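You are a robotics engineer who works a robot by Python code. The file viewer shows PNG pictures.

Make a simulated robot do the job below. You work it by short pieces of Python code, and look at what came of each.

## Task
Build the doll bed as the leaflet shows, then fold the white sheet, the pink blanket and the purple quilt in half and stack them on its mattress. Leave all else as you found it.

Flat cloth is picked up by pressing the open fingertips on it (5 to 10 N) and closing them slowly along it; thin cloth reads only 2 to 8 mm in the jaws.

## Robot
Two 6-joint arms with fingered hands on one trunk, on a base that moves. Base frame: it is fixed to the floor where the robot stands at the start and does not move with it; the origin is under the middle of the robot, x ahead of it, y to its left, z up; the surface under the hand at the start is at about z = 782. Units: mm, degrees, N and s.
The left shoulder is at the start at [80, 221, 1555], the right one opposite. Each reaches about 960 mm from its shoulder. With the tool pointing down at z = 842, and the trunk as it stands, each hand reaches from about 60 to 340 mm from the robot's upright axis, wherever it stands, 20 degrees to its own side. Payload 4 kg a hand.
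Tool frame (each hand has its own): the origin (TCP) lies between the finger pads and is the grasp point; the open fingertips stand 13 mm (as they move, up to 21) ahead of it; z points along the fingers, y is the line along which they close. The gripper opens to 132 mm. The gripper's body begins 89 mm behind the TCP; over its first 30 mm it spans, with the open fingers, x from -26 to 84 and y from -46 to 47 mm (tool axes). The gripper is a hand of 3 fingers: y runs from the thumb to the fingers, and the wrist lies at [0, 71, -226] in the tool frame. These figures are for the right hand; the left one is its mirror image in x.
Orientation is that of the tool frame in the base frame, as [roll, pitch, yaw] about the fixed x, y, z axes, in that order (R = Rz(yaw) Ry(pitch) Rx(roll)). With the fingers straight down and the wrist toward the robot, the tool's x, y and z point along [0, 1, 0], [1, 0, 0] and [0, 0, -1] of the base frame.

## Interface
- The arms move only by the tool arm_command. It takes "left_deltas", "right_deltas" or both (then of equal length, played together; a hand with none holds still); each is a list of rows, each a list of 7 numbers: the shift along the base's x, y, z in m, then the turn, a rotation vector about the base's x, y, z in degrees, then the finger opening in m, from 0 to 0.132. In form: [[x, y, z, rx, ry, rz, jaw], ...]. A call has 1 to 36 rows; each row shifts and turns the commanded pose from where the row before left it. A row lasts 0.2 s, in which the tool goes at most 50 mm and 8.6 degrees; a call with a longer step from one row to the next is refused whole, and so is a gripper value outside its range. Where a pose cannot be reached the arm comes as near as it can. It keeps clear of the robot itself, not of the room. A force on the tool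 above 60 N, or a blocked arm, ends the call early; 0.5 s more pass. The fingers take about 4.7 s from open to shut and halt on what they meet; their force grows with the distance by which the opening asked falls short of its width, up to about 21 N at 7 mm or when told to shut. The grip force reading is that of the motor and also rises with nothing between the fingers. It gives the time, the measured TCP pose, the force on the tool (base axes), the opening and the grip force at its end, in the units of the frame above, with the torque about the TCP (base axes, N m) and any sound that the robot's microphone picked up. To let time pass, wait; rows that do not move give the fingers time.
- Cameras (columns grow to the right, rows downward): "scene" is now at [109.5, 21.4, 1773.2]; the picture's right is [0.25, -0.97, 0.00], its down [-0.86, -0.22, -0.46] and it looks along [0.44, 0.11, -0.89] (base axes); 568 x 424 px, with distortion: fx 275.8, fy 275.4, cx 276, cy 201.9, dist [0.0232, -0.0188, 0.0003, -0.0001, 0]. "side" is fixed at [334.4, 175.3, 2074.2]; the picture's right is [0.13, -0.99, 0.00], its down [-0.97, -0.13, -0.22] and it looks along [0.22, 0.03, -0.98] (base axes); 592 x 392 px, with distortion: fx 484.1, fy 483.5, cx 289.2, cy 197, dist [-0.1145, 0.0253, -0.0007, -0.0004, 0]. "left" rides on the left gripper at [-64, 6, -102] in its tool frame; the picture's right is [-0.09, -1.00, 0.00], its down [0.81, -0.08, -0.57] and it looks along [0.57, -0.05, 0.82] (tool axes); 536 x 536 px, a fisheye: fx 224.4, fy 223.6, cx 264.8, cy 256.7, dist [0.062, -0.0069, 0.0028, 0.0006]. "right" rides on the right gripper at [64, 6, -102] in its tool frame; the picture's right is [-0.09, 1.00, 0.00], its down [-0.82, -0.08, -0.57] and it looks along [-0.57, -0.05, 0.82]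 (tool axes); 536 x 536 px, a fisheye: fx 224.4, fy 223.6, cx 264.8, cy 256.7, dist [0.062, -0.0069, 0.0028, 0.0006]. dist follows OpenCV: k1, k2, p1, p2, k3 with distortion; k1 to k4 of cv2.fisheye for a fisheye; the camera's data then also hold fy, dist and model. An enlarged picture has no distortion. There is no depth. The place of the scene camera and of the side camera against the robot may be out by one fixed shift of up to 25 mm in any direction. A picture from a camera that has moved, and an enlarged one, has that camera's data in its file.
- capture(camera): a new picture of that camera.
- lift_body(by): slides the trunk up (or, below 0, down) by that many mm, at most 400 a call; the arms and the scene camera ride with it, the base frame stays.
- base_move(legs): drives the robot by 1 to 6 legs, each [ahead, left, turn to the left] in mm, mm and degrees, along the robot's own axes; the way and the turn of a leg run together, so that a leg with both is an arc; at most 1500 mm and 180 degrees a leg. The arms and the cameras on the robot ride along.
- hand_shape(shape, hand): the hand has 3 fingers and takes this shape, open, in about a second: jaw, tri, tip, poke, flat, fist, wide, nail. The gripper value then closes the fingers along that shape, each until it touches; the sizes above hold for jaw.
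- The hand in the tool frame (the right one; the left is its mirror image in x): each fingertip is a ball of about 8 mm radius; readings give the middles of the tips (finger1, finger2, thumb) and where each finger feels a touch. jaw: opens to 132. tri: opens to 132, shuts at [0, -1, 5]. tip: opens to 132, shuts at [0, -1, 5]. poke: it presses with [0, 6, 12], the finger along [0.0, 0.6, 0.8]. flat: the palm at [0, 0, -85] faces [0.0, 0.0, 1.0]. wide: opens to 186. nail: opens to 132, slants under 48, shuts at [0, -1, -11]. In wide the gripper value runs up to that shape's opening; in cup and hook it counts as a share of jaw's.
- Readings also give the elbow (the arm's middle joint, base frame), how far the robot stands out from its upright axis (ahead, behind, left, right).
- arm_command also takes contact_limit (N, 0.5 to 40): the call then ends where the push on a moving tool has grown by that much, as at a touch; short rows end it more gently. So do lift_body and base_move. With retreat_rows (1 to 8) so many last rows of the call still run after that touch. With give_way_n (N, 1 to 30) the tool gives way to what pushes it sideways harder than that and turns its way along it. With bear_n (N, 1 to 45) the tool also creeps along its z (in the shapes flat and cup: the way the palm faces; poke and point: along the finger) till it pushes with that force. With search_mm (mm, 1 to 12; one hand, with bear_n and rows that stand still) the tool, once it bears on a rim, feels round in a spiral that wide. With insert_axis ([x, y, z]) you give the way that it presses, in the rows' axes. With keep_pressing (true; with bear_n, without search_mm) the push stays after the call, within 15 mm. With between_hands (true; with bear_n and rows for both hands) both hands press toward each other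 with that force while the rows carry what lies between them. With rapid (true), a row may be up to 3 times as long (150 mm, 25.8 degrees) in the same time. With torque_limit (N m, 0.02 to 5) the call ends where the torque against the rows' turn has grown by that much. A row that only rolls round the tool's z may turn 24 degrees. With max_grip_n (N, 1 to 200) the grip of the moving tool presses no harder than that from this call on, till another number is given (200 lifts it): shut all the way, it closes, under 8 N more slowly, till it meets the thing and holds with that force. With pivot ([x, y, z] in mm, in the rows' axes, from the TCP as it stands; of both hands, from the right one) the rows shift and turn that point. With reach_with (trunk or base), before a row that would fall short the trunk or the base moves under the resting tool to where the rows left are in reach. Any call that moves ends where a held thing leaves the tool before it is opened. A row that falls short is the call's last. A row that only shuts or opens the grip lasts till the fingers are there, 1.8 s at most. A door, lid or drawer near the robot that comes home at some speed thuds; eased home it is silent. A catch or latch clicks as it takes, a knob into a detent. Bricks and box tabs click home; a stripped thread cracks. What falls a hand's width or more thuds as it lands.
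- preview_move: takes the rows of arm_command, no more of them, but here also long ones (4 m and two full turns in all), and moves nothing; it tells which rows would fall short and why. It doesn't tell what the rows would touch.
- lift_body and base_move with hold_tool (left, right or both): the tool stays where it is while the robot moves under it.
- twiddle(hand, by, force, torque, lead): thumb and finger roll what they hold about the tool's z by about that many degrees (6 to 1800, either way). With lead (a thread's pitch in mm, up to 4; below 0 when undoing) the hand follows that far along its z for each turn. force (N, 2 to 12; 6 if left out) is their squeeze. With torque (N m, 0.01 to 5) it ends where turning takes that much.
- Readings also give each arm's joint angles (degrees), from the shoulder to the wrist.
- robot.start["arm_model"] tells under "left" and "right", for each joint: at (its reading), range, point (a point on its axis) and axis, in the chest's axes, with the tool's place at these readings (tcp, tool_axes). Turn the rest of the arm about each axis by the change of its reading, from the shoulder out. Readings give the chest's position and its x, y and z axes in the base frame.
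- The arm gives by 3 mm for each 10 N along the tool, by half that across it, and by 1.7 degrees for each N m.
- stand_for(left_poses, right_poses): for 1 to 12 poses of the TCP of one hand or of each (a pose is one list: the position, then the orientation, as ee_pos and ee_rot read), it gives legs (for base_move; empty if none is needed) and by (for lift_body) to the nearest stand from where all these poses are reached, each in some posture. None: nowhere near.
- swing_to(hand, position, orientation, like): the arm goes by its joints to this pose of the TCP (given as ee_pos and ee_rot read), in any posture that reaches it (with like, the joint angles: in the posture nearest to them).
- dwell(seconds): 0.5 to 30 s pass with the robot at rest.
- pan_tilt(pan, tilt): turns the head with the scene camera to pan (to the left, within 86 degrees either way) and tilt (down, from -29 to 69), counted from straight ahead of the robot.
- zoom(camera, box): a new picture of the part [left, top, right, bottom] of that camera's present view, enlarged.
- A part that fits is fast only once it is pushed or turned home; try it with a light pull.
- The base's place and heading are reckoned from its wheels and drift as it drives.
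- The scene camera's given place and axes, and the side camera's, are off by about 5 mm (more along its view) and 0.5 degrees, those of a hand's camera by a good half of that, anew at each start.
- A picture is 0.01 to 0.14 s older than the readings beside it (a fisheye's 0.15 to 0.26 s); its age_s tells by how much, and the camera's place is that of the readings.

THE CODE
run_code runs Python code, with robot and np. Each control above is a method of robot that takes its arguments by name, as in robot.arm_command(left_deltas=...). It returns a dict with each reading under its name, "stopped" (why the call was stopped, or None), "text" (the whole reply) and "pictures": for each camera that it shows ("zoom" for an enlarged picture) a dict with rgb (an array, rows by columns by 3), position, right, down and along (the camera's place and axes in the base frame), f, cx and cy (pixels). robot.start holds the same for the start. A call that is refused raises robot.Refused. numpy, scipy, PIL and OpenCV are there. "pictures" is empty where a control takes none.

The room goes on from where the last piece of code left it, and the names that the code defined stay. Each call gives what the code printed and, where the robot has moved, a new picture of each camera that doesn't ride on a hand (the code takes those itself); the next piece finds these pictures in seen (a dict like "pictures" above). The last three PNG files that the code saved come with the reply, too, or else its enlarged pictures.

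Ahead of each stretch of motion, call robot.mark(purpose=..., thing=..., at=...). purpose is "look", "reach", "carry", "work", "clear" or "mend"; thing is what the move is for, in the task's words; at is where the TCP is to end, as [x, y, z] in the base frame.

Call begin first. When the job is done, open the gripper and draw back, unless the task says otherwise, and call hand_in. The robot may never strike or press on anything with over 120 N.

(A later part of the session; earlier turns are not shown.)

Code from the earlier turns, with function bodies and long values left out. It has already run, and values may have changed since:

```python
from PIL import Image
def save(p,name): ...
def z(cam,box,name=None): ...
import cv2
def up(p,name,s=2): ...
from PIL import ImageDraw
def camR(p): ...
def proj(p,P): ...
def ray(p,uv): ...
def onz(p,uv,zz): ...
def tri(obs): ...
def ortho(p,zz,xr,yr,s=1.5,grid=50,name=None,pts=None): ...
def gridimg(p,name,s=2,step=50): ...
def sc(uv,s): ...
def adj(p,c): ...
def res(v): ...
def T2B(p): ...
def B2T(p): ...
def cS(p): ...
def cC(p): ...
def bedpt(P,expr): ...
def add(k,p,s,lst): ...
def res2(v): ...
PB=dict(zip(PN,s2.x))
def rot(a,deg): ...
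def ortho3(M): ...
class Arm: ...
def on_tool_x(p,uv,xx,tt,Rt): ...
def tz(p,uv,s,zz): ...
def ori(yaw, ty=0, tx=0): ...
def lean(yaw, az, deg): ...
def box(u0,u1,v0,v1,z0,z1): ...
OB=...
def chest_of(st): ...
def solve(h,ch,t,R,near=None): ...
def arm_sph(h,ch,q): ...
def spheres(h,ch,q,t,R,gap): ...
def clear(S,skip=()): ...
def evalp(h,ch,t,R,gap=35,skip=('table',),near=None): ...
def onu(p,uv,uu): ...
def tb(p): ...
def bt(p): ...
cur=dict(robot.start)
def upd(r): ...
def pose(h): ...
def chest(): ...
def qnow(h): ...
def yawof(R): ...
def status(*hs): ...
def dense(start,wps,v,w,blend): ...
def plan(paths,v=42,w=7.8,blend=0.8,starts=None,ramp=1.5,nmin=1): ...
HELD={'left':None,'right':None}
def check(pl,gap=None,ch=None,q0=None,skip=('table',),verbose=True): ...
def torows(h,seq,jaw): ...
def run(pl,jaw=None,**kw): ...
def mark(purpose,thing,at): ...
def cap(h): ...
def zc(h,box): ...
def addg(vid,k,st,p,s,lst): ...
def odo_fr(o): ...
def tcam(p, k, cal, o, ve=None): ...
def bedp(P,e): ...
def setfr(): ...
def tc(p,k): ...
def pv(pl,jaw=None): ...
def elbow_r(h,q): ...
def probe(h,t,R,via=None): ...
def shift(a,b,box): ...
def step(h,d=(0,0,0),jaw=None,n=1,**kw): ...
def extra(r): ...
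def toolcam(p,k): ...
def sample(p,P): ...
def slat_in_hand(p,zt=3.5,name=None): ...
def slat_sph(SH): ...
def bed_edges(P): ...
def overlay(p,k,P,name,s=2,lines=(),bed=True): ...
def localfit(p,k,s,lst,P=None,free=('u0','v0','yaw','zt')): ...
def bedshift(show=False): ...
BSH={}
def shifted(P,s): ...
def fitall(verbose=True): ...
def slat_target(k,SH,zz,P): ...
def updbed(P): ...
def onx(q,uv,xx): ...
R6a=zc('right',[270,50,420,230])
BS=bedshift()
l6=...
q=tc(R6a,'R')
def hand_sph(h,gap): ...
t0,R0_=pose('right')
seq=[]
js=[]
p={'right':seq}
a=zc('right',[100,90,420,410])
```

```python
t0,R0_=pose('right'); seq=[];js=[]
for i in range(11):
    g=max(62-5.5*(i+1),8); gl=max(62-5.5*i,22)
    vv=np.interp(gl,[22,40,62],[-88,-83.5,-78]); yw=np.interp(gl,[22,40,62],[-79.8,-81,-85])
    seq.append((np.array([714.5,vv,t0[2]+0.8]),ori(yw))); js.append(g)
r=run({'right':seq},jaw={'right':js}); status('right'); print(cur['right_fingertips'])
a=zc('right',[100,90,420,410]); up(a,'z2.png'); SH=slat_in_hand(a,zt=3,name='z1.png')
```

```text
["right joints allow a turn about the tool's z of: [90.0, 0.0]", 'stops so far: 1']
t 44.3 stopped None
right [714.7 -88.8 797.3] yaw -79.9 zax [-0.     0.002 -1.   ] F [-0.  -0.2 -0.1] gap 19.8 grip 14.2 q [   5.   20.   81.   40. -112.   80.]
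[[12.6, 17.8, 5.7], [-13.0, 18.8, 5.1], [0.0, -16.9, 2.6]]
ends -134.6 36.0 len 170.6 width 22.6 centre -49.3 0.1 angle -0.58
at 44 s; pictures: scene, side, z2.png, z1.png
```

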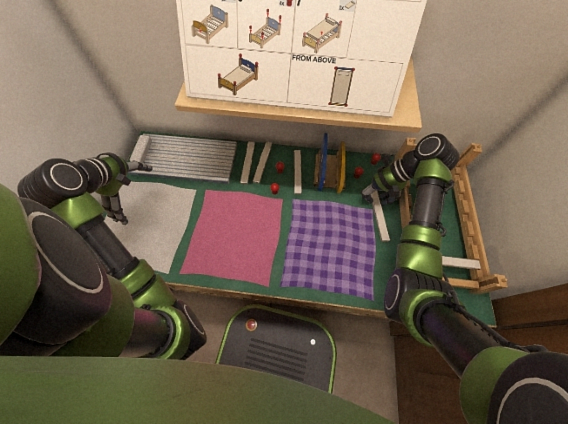

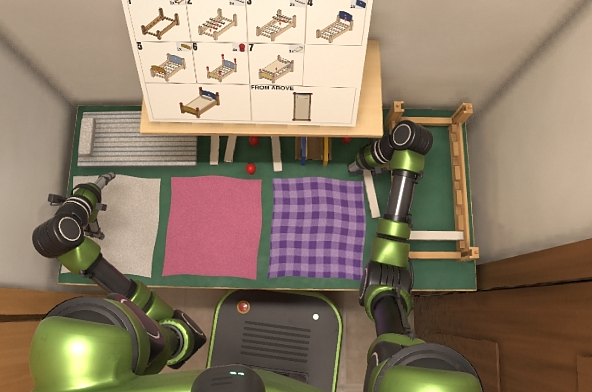

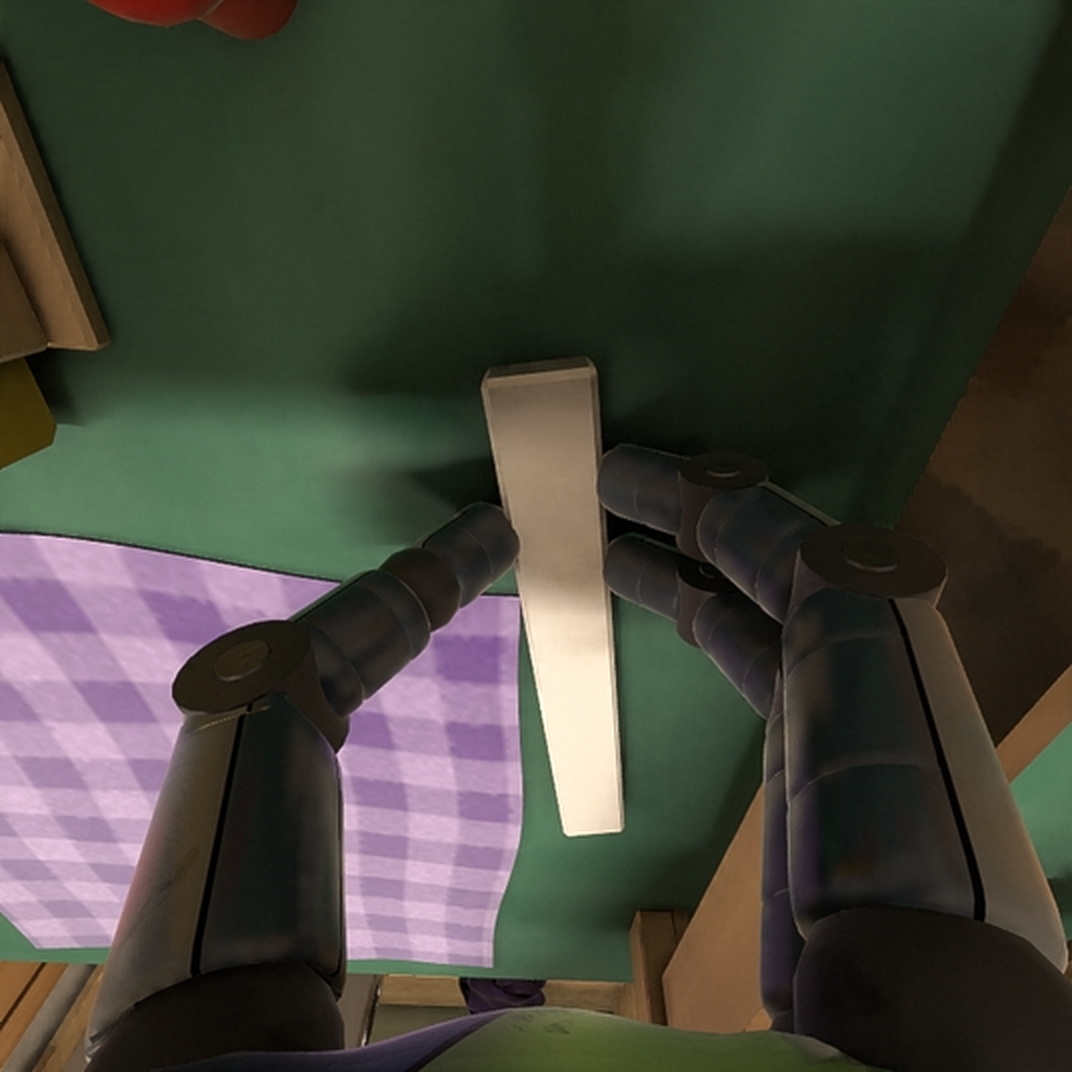

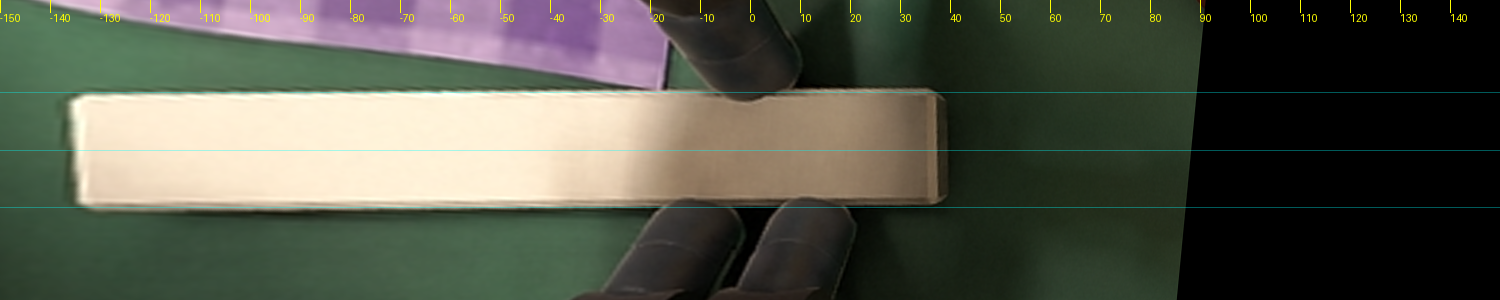

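```python
def slat_in_hand(p,zt=3,name=None):
    q=toolcam(p,'R'); s=5; xs=np.arange(-150,150,1/s); ys=np.arange(-30,30,1/s)
    G=np.stack([*np.meshgrid(xs,ys),np.full((len(ys),len(xs)),zt)],-1); im=sample(q,G)
    if name:
        I=Image.fromarray(im); d=ImageDraw.Draw(I,'RGBA')
        for x in range(-150,150,10): d.line([((x+150)*s,0),((x+150)*s,12)],fill=(255,255,0,255)); d.text(((x+150)*s,12),str(x),fill=(255,255,0,255))
        for y in (-11.5,0,11.5): d.line([(0,(y+30)*s),(1500,(y+30)*s)],fill=(0,255,255,90))
        I.save(name)
    f=im.astype(float); m=((f[...,2]>0.60*f[...,0])&(f[...,0]>=f[...,1])&(f[...,1]>f[...,2])&(f[...,0]>62)).astype('uint8')
    m=cv2.morphologyEx(m,cv2.MORPH_OPEN,np.ones((9,9),'uint8')); n,lab=cv2.connectedComponents(m); m=lab==lab[150,750+100]
    cols=np.where(m.sum(0)>50)[0]; x0,x1=xs[cols[0]],xs[cols[-1]]
    cc=[c for c in cols[25:-25] if not -50<xs[c]<24]; lo=np.array([ys[np.where(m[:,c])[0][0]] for c in cc]); hi=np.array([ys[np.where(m[:,c])[0][-1]] for c in cc])
    k=np.polyfit(xs[cc],(lo+hi)/2,1); xc=(x0+x1)/2
    print('ends',round(x0,1),round(x1,1),'len',round(x1-x0,1),'width',np.median(hi-lo).round(1),'centre',round(xc,1),np.polyval(k,xc).round(1),'angle',np.degrees(k[0]).round(2))
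    return xc,np.polyval(k,xc),np.degrees(k[0]),x0,x1
SH=(-47.4,0.1,-0.58); HELD['right']=slat_sph(SH); PC=shifted(PB,BS)
t,R=slat_target(2,SH,870,PC); t0,R0_=pose('right')
p=plan({'right':[((713,-86,818),ori(-85)),((700,-84,868),lean(-106,180,3)),((660,-160,892),ori(-145)),((t[0]+3,t[1]+15,890),R),(t,R)]},v=38); check(p)
if pv(p):
    mark('carry','second slat',slat_target(2,SH,841,PC)[0]); run(p); status('right')
    R7=zc('right',[100,90,420,410]); overlay(R7,'R',PC,'z2.png'); print(slat_in_hand(R7,name='z1.png'))
```

```text
right 16 rows; joint margin (4, 0, 4) arm (33.6, 'pNL6', 0) hand (6.5, 'railL21', 0) held (7.5, 'railR20', 15) dq 8 q end [ 31.   4. 115.  23. -85. 147.]
  arm to arm (304, 4, 5, 4)
["right joints allow a turn about the tool's z of: [20.0, -50.0]", 'stops so far: 1']
t 48.0 stopped None
right [ 600.1 -296.5  870.2] yaw 179.8 zax [ 0.002  0.002 -1.   ] F [ 0.5 -0.2 -0.7] gap 19.8 grip 13.9 q [ 32.   4. 115.  24. -86. 147.]
ends -130.6 39.0 len 169.6 width 23.2 centre -45.8 1.3 angle -0.71
(np.float64(-45.80000000000592), np.float64(1.2578084154919145), np.float64(-0.7069610576656751), np.float64(-130.6000000000011), np.float64(38.99999999998926))
at 48 s; pictures: scene, side, z2.png, z1.png
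```

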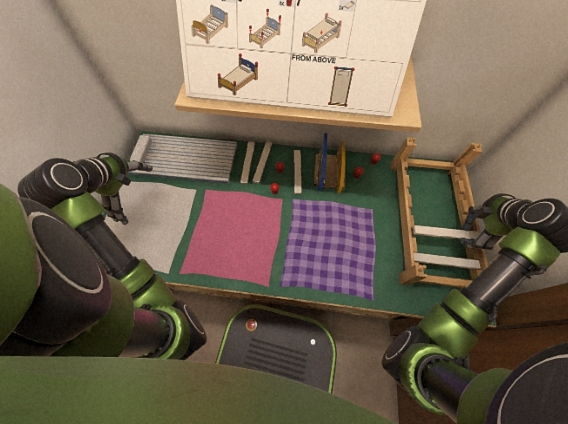

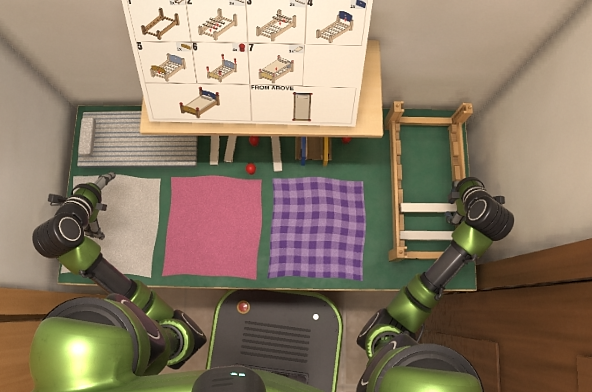

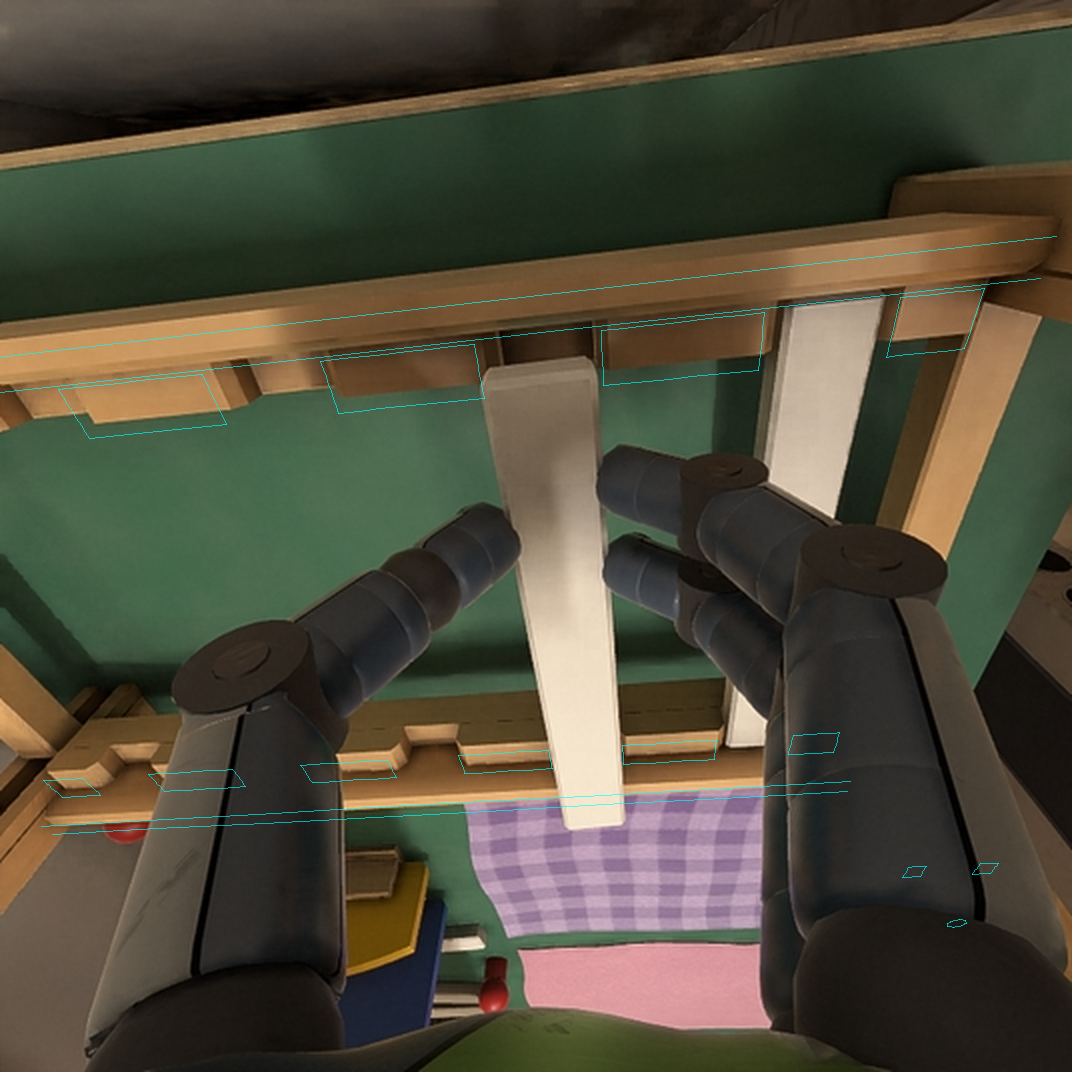

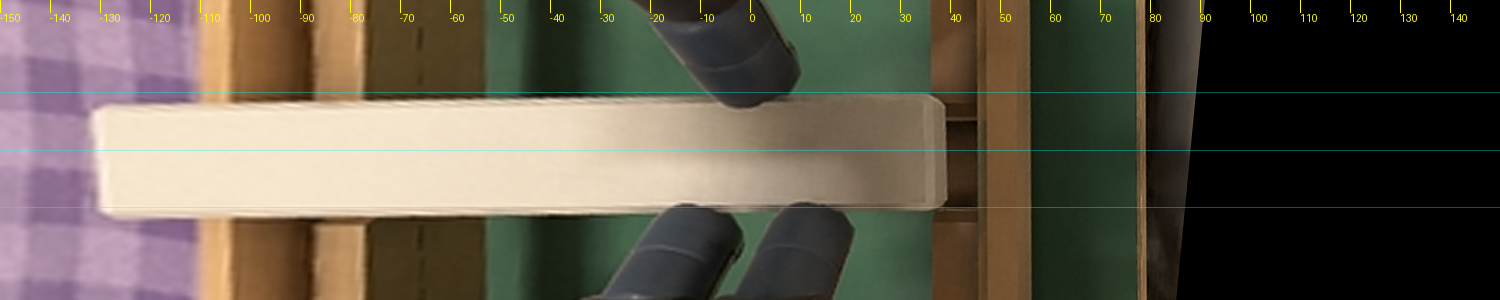

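```python
BS=bedshift()
l7=[('-2*pitch-nt,-Wl,Hb',(893,342)),('-2*pitch+nt,-Wl,Hb',(762,354)),('-pitch-nt,-Wl,Hb',(608,368)),('-nt,-Wl,Hb',(344,395)),('nt,-Wl,Hb',(228,409)),('pitch-nt,-Wl,Hb',(96,423)),('-nb,Wl,Hl',(458,724)),('nb,Wl,Hl',(405,727)),('2*pitch-nb,Wl,Hl',(160,743)),('2*pitch+nb,Wl,Hl',(108,746))]
P7=localfit(R7,'R',2,l7,P=PC); overlay(R7,'R',P7,'z1.png')
print(shifted(PB,BS)['u0'],shifted(PB,BS)['v0'],shifted(PB,BS)['yaw'])
```

```text
bed shift [ 2.69 -0.28  0.04] {'FL': ([2.64, -0.13], 0.96), 'FR': ([2.78, -0.16], 0.98), 'NL': ([2.58, -0.42], 0.98), 'NR': ([10.23, 9.53], 0.46)}
{'u0': 667.13, 'v0': -252.17, 'yaw': 0.03, 'zt': 782.17} [-0.9, -0.7, 0.7, -0.1, 0.4, 0.8, -0.2, 0.9, 1.3, -0.4, -1.1, -0.3, 0.0, 0.0, -0.8, 0.2, 0.0, -0.1, 0.5, 0.0]
668.4985181108094 -248.81552363835812 0.1467925073111977
at 48 s; pictures: z1.png
```

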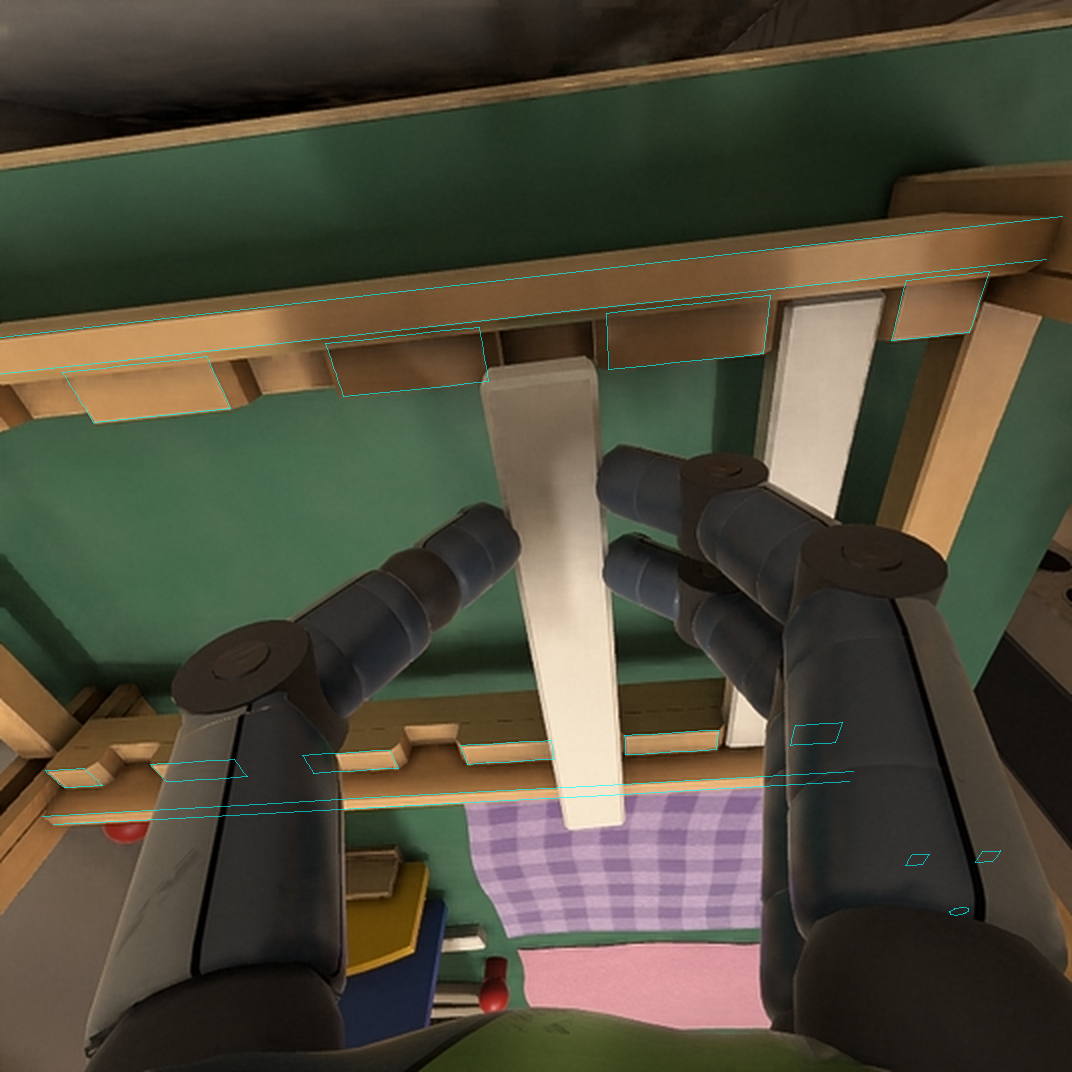

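```python
import time
time.sleep(0.5)
R8=zc('right',[100,90,420,410]); print(R8['age_s'],R8['position'],R7['position'],shift(R7,R8,(20,170,200,230)))
overlay(R8,'R',shifted(PB,BS),'z1.png')
```

```text
0.24 [ 633.1 -287.1  972.9] [ 633.1 -287.1  972.9] (array([-0.  , -0.01], dtype=float32), 1.0)
at 48 s; pictures: z1.png
```

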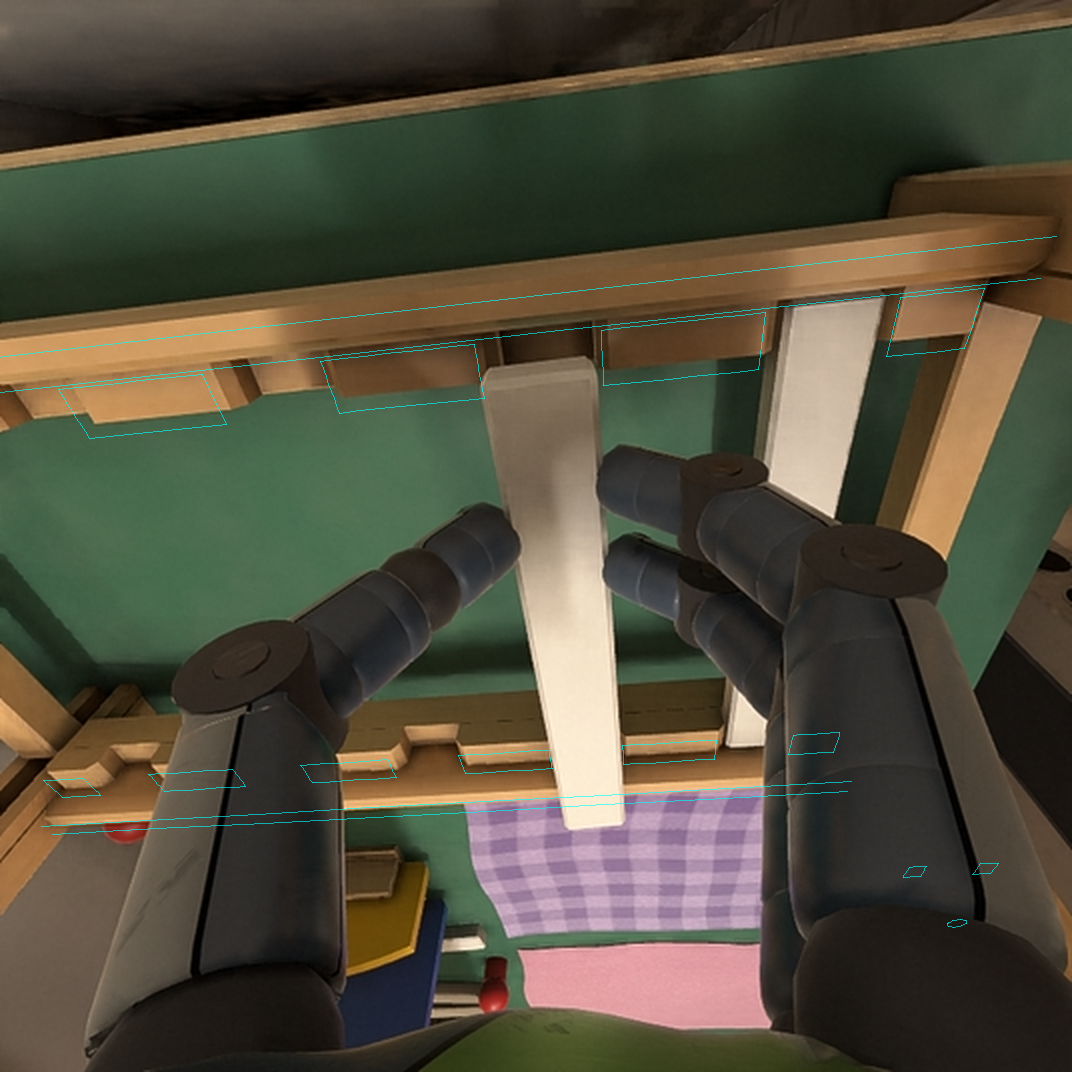

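```python
upd(robot.dwell(seconds=0.5)); status('right')
R8=zc('right',[100,90,420,410]); print(shift(R7,R8,(20,170,200,230)))
overlay(R8,'R',shifted(PB,BS),'z1.png')
```

```text
t 48.5 stopped None
right [ 599.9 -296.5  870. ] yaw 179.8 zax [-0.  0. -1.] F [ 0.4  0.1 -0.4] gap 19.8 grip 13.3 q [ 32.   4. 115.  24. -86. 147.]
(array([-1.89,  7.99], dtype=float32), 0.99)
at 49 s; pictures: scene, side, z1.png
```

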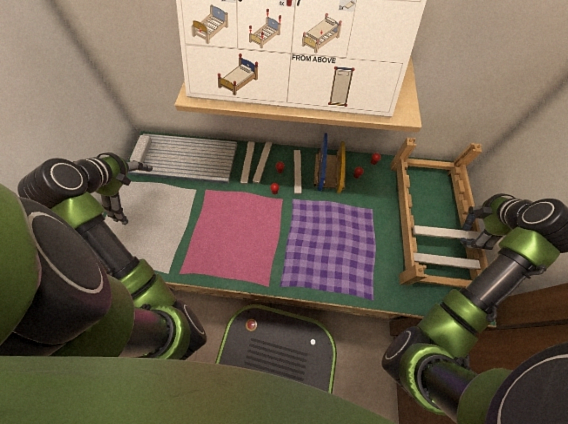

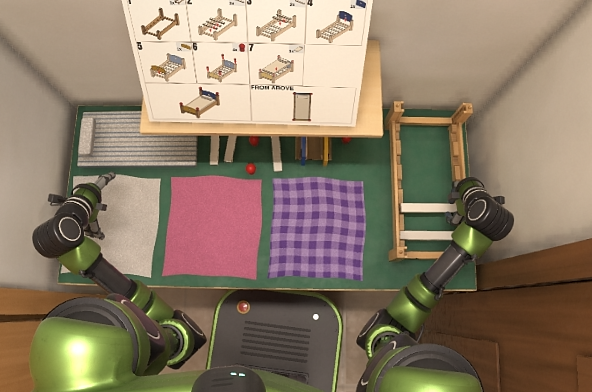

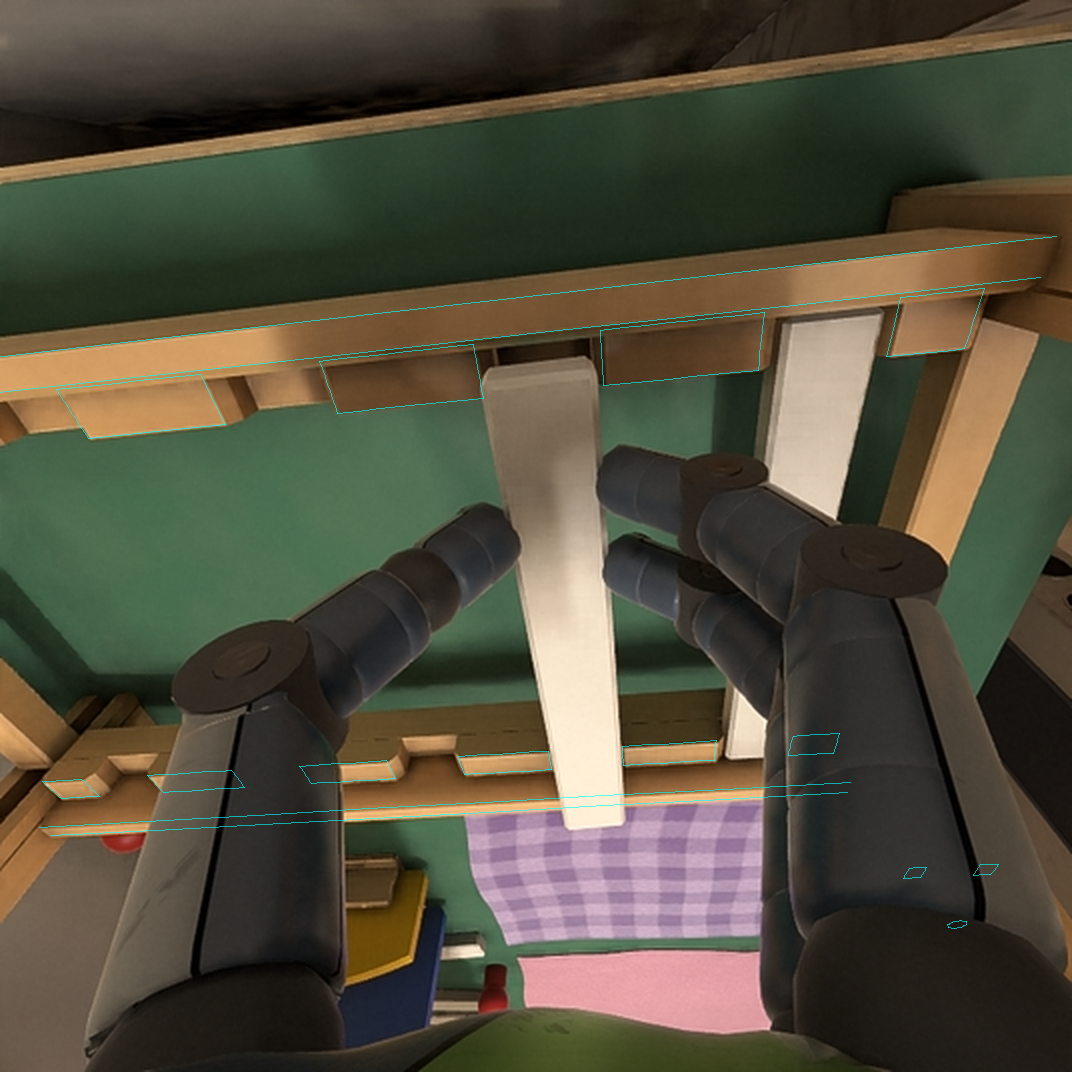

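```python
PC=shifted(PB,BS); SH=(-47.2,1.3,-0.71)
def place_slat(k,SH):
    t,R=slat_target(k,SH,864,PC)
    run(plan({'right':[(t,R),((t[0],t[1],835),R)]},v=4.5,ramp=.5,blend=.3),contact_limit=3); status('right')
place_slat(2,SH)
up(zc('right',[100,90,420,410]),'z1.png')
```

```text
["right joints allow a turn about the tool's z of: [20.0, -60.0]", 'stops so far: 1', "stopped in row 8 (right hand): the force on the tool changed by as much as was asked; the commanded pose now lies on the row's line, as far along as the tool got"]
t 50.6 stopped stopped in row 8 (right hand): the force on the tool changed by as much as was asked; the commanded pose now lies on the row's line, as far along as the tool got
right [ 600.8 -296.2  848.9] yaw 179.3 zax [-0.002  0.    -1.   ] F [-0.4  0.2 -0.4] gap 19.8 grip 14.3 q [ 32.   3. 112.  23. -82. 146.]
at 51 s; pictures: scene, side, z1.png
```

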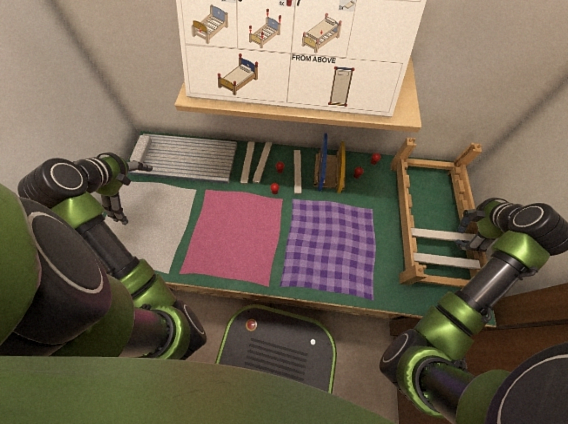

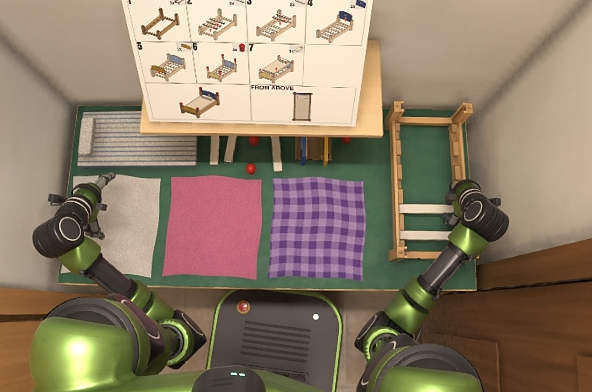

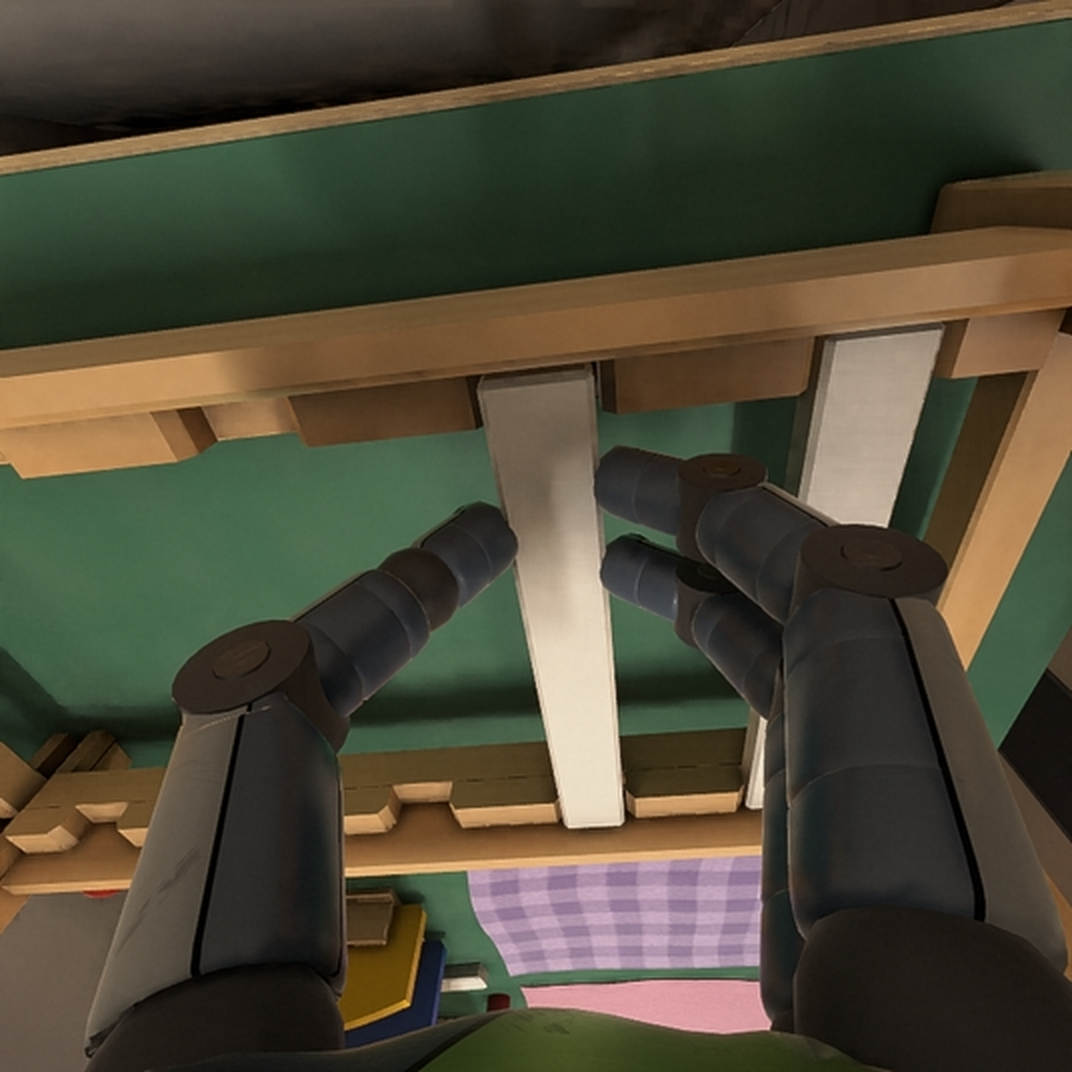

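```python
t0,R0_=pose('right')
run(plan({'right':[((t0[0]-.4,t0[1],836),R0_)]},v=3,ramp=.5),contact_limit=4); status('right')
up(z('side',[384,175,482,240]),'z1.png')
```

```text
["right joints allow a turn about the tool's z of: [20.0, -60.0]", 'stops so far: 1', "stopped in row 3 (right hand): the force on the tool changed by as much as was asked; the commanded pose now lies on the row's line, as far along as the tool got"]
t 51.8 stopped stopped in row 3 (right hand): the force on the tool changed by as much as was asked; the commanded pose now lies on the row's line, as far along as the tool got
right [ 600.6 -296.3  847.9] yaw 179.3 zax [-0.  0. -1.] F [ 0.4 -0.2 -0.5] gap 19.8 grip 13.9 q [ 32.   3. 112.  24. -82. 146.]
at 52 s; pictures: scene, side, z1.png
```

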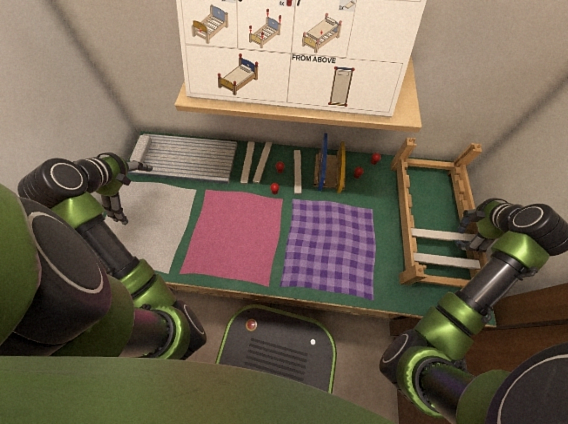

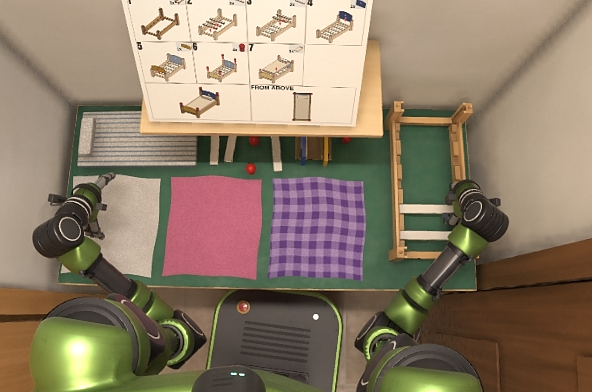

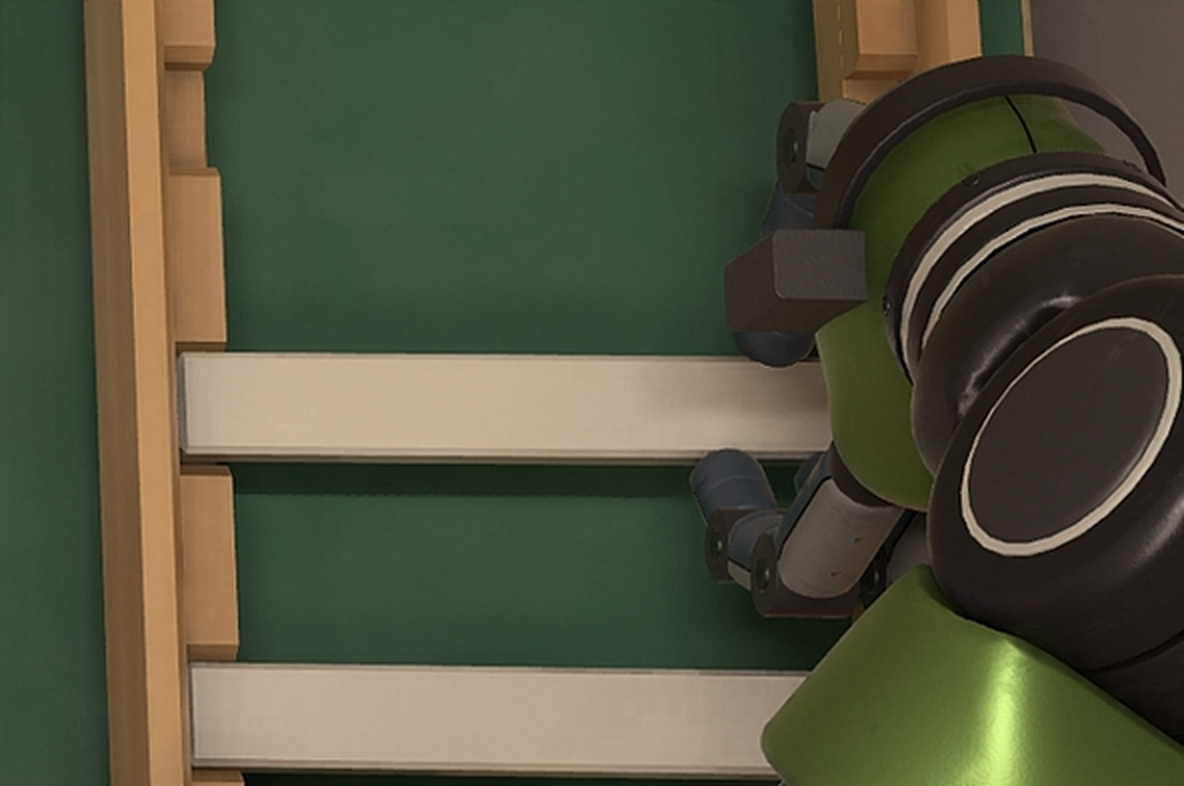

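```python
a=zc('right',[225,140,315,230]); b=zc('right',[240,300,330,370])
Image.fromarray(np.hstack([a['rgb'],b['rgb']])).resize((1608,804)).save('z1.png'); print(cur['right_fingertips'],cur.get('right_touch'))
slat_in_hand(zc('right',[100,90,420,410]),name='z2.png'); bedshift()
```

```text
[[11.4, 17.2, 4.7], [-11.6, 16.5, 5.5], [0.6, -17.9, 4.1]] [[10.9, 11.6, 5.2], [-11.8, 11.3, 4.8], [-0.1, -10.2, 4.5]]
ends -130.4 35.0 len 165.4 width 23.2 centre -47.7 0.8 angle -0.94
bed shift [ 2.78 -0.26  0.03] {'FL': ([2.78, -0.15], 0.96), 'FR': ([2.86, -0.16], 0.98), 'NL': ([2.67, -0.36], 0.97), 'NR': ([10.69, -5.88], 0.27)}
at 52 s; pictures: z1.png, z2.png
```

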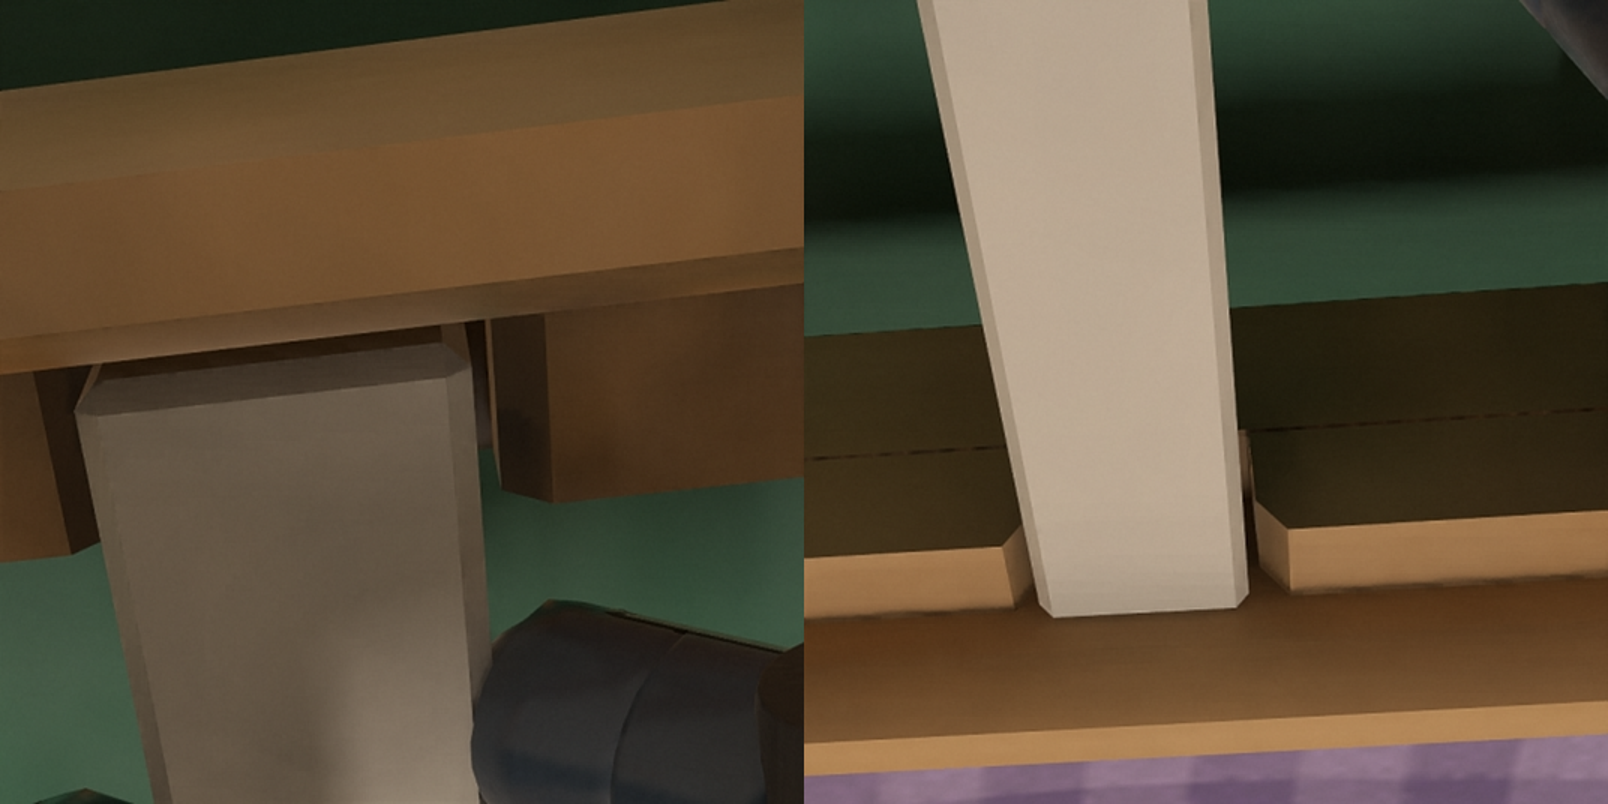

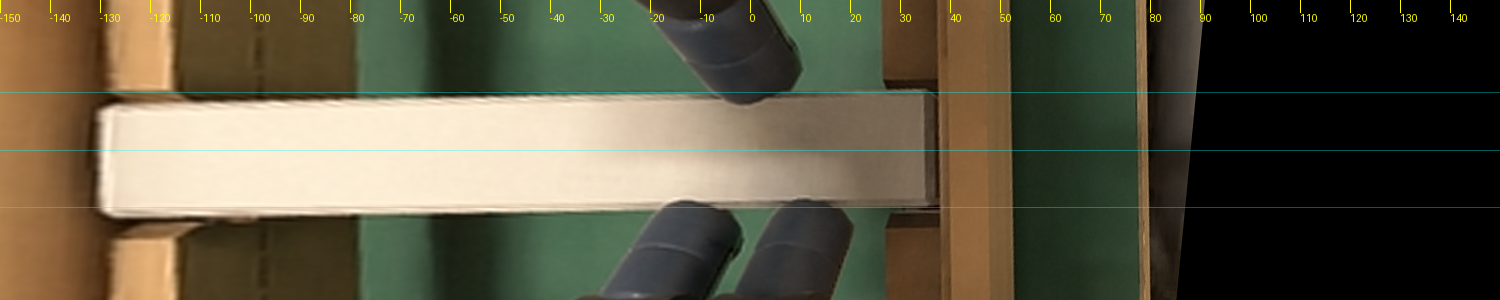

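```python
t0,R0_=pose('right')
run(plan({'right':[((t0[0]-1.2,t0[1],t0[2]-.3),R0_),((t0[0]-1.2,t0[1],836),R0_)]},v=2.5,ramp=.5,blend=.2),contact_limit=4); status('right')
a=zc('right',[225,140,315,230]); b=zc('right',[240,300,330,370])
Image.fromarray(np.hstack([a['rgb'],b['rgb']])).save('z1.png')
```

```text
["right joints allow a turn about the tool's z of: [20.0, -60.0]", 'stops so far: 1', "stopped in row 6 (right hand): the force on the tool changed by as much as was asked; the commanded pose now lies on the row's line, as far along as the tool got"]
t 53.5 stopped stopped in row 6 (right hand): the force on the tool changed by as much as was asked; the commanded pose now lies on the row's line, as far along as the tool got
right [ 600.2 -296.3  841.2] yaw 179.4 zax [-0.002  0.002 -1.   ] F [0.  0.2 0.8] gap 19.8 grip 13.4 q [ 32.   2. 112.  24. -81. 145.]
at 54 s; pictures: scene, side, z1.png
```

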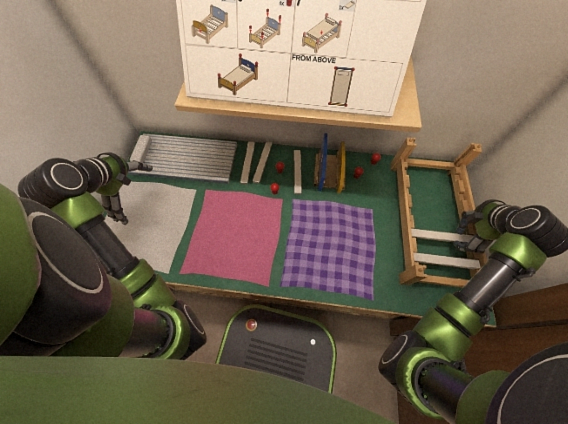

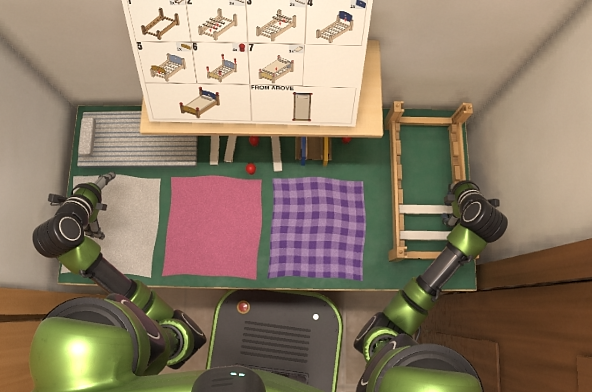

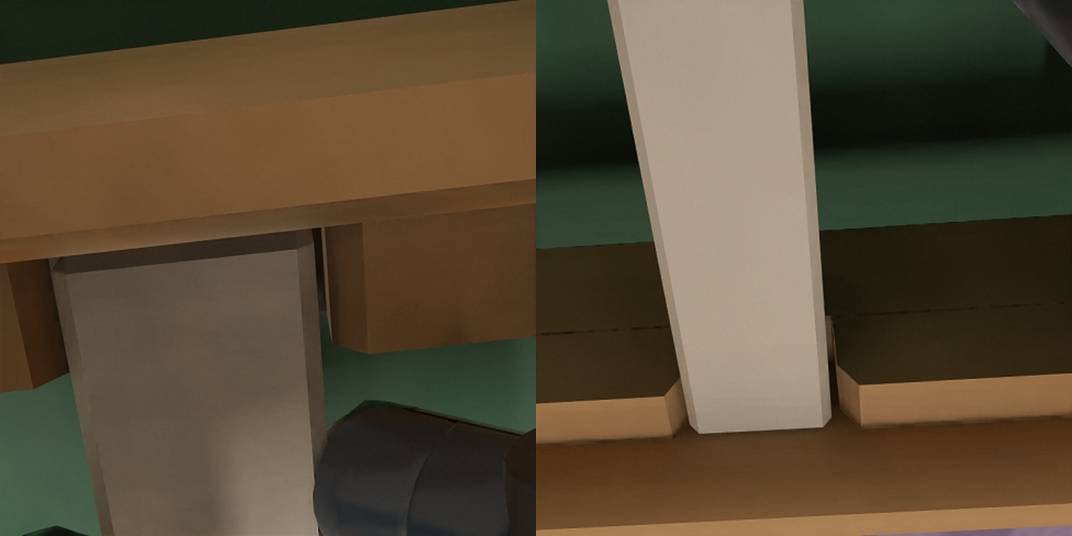

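```python
HELD['right']=None
KN={'k1':(712,228),'k2':(795.6,222),'k3':(806,-34),'k4':(868,-91)}
for k,(a,b) in KN.items(): OB[k]=box(a-13,a+13,b-13,b+13,784,825)
OB['rack']=box(746,876,5,105,782,790); OB['rackB']=box(746,876,74,96,782,814); OB['rackY']=box(746,876,13,36,782,814)
def settle(p,n=2): return {h:s+[s[-1]]*n for h,s in p.items()}
t0,R0_=pose('right')
p=settle(plan({'right':[(t0+[0,2,42],R0_),((612,-160,900),ori(-160)),((625,40,860),ori(-110)),((650,150,832),ori(-88)),((715,158,824),ori(-84))]})); check(p,gap=36)
if pv(p):
    mark('clear','second slat',t0+[0,0,42]); step('right',jaw=33)
    mark('reach','third slat',(755,158,797)); run(p,jaw={'right':35}); status('right')
    R9=cap('right'); up(R9,'z1.png'); R9a=zc('right',[150,20,380,300])
    ortho(tc(R9a,'R'),793,(700,900),(120,260),5,grid=10,name='z2.png')
```

```text
right 19 rows; joint margin (19, 11, 4) arm (18.9, 'shelf12', 15) hand (8.2, 'blue15', 16) held (999,) dq 9 q end [-23.  22.  82.  39. -94. 107.]
  arm to arm (239, 15, 5, 4)
["right joints allow a turn about the tool's z of: [60.0, -30.0]", 'stops so far: 1']
t 58.7 stopped None
right [714.6 158.5 824.3] yaw -84.0 zax [-0.003 -0.006 -1.   ] F [-0.5  0.1  0.4] gap 34.7 grip 0.0 q [-24.  21.  83.  39. -95. 108.]
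at 59 s; pictures: scene, side, z1.png, z2.png
```

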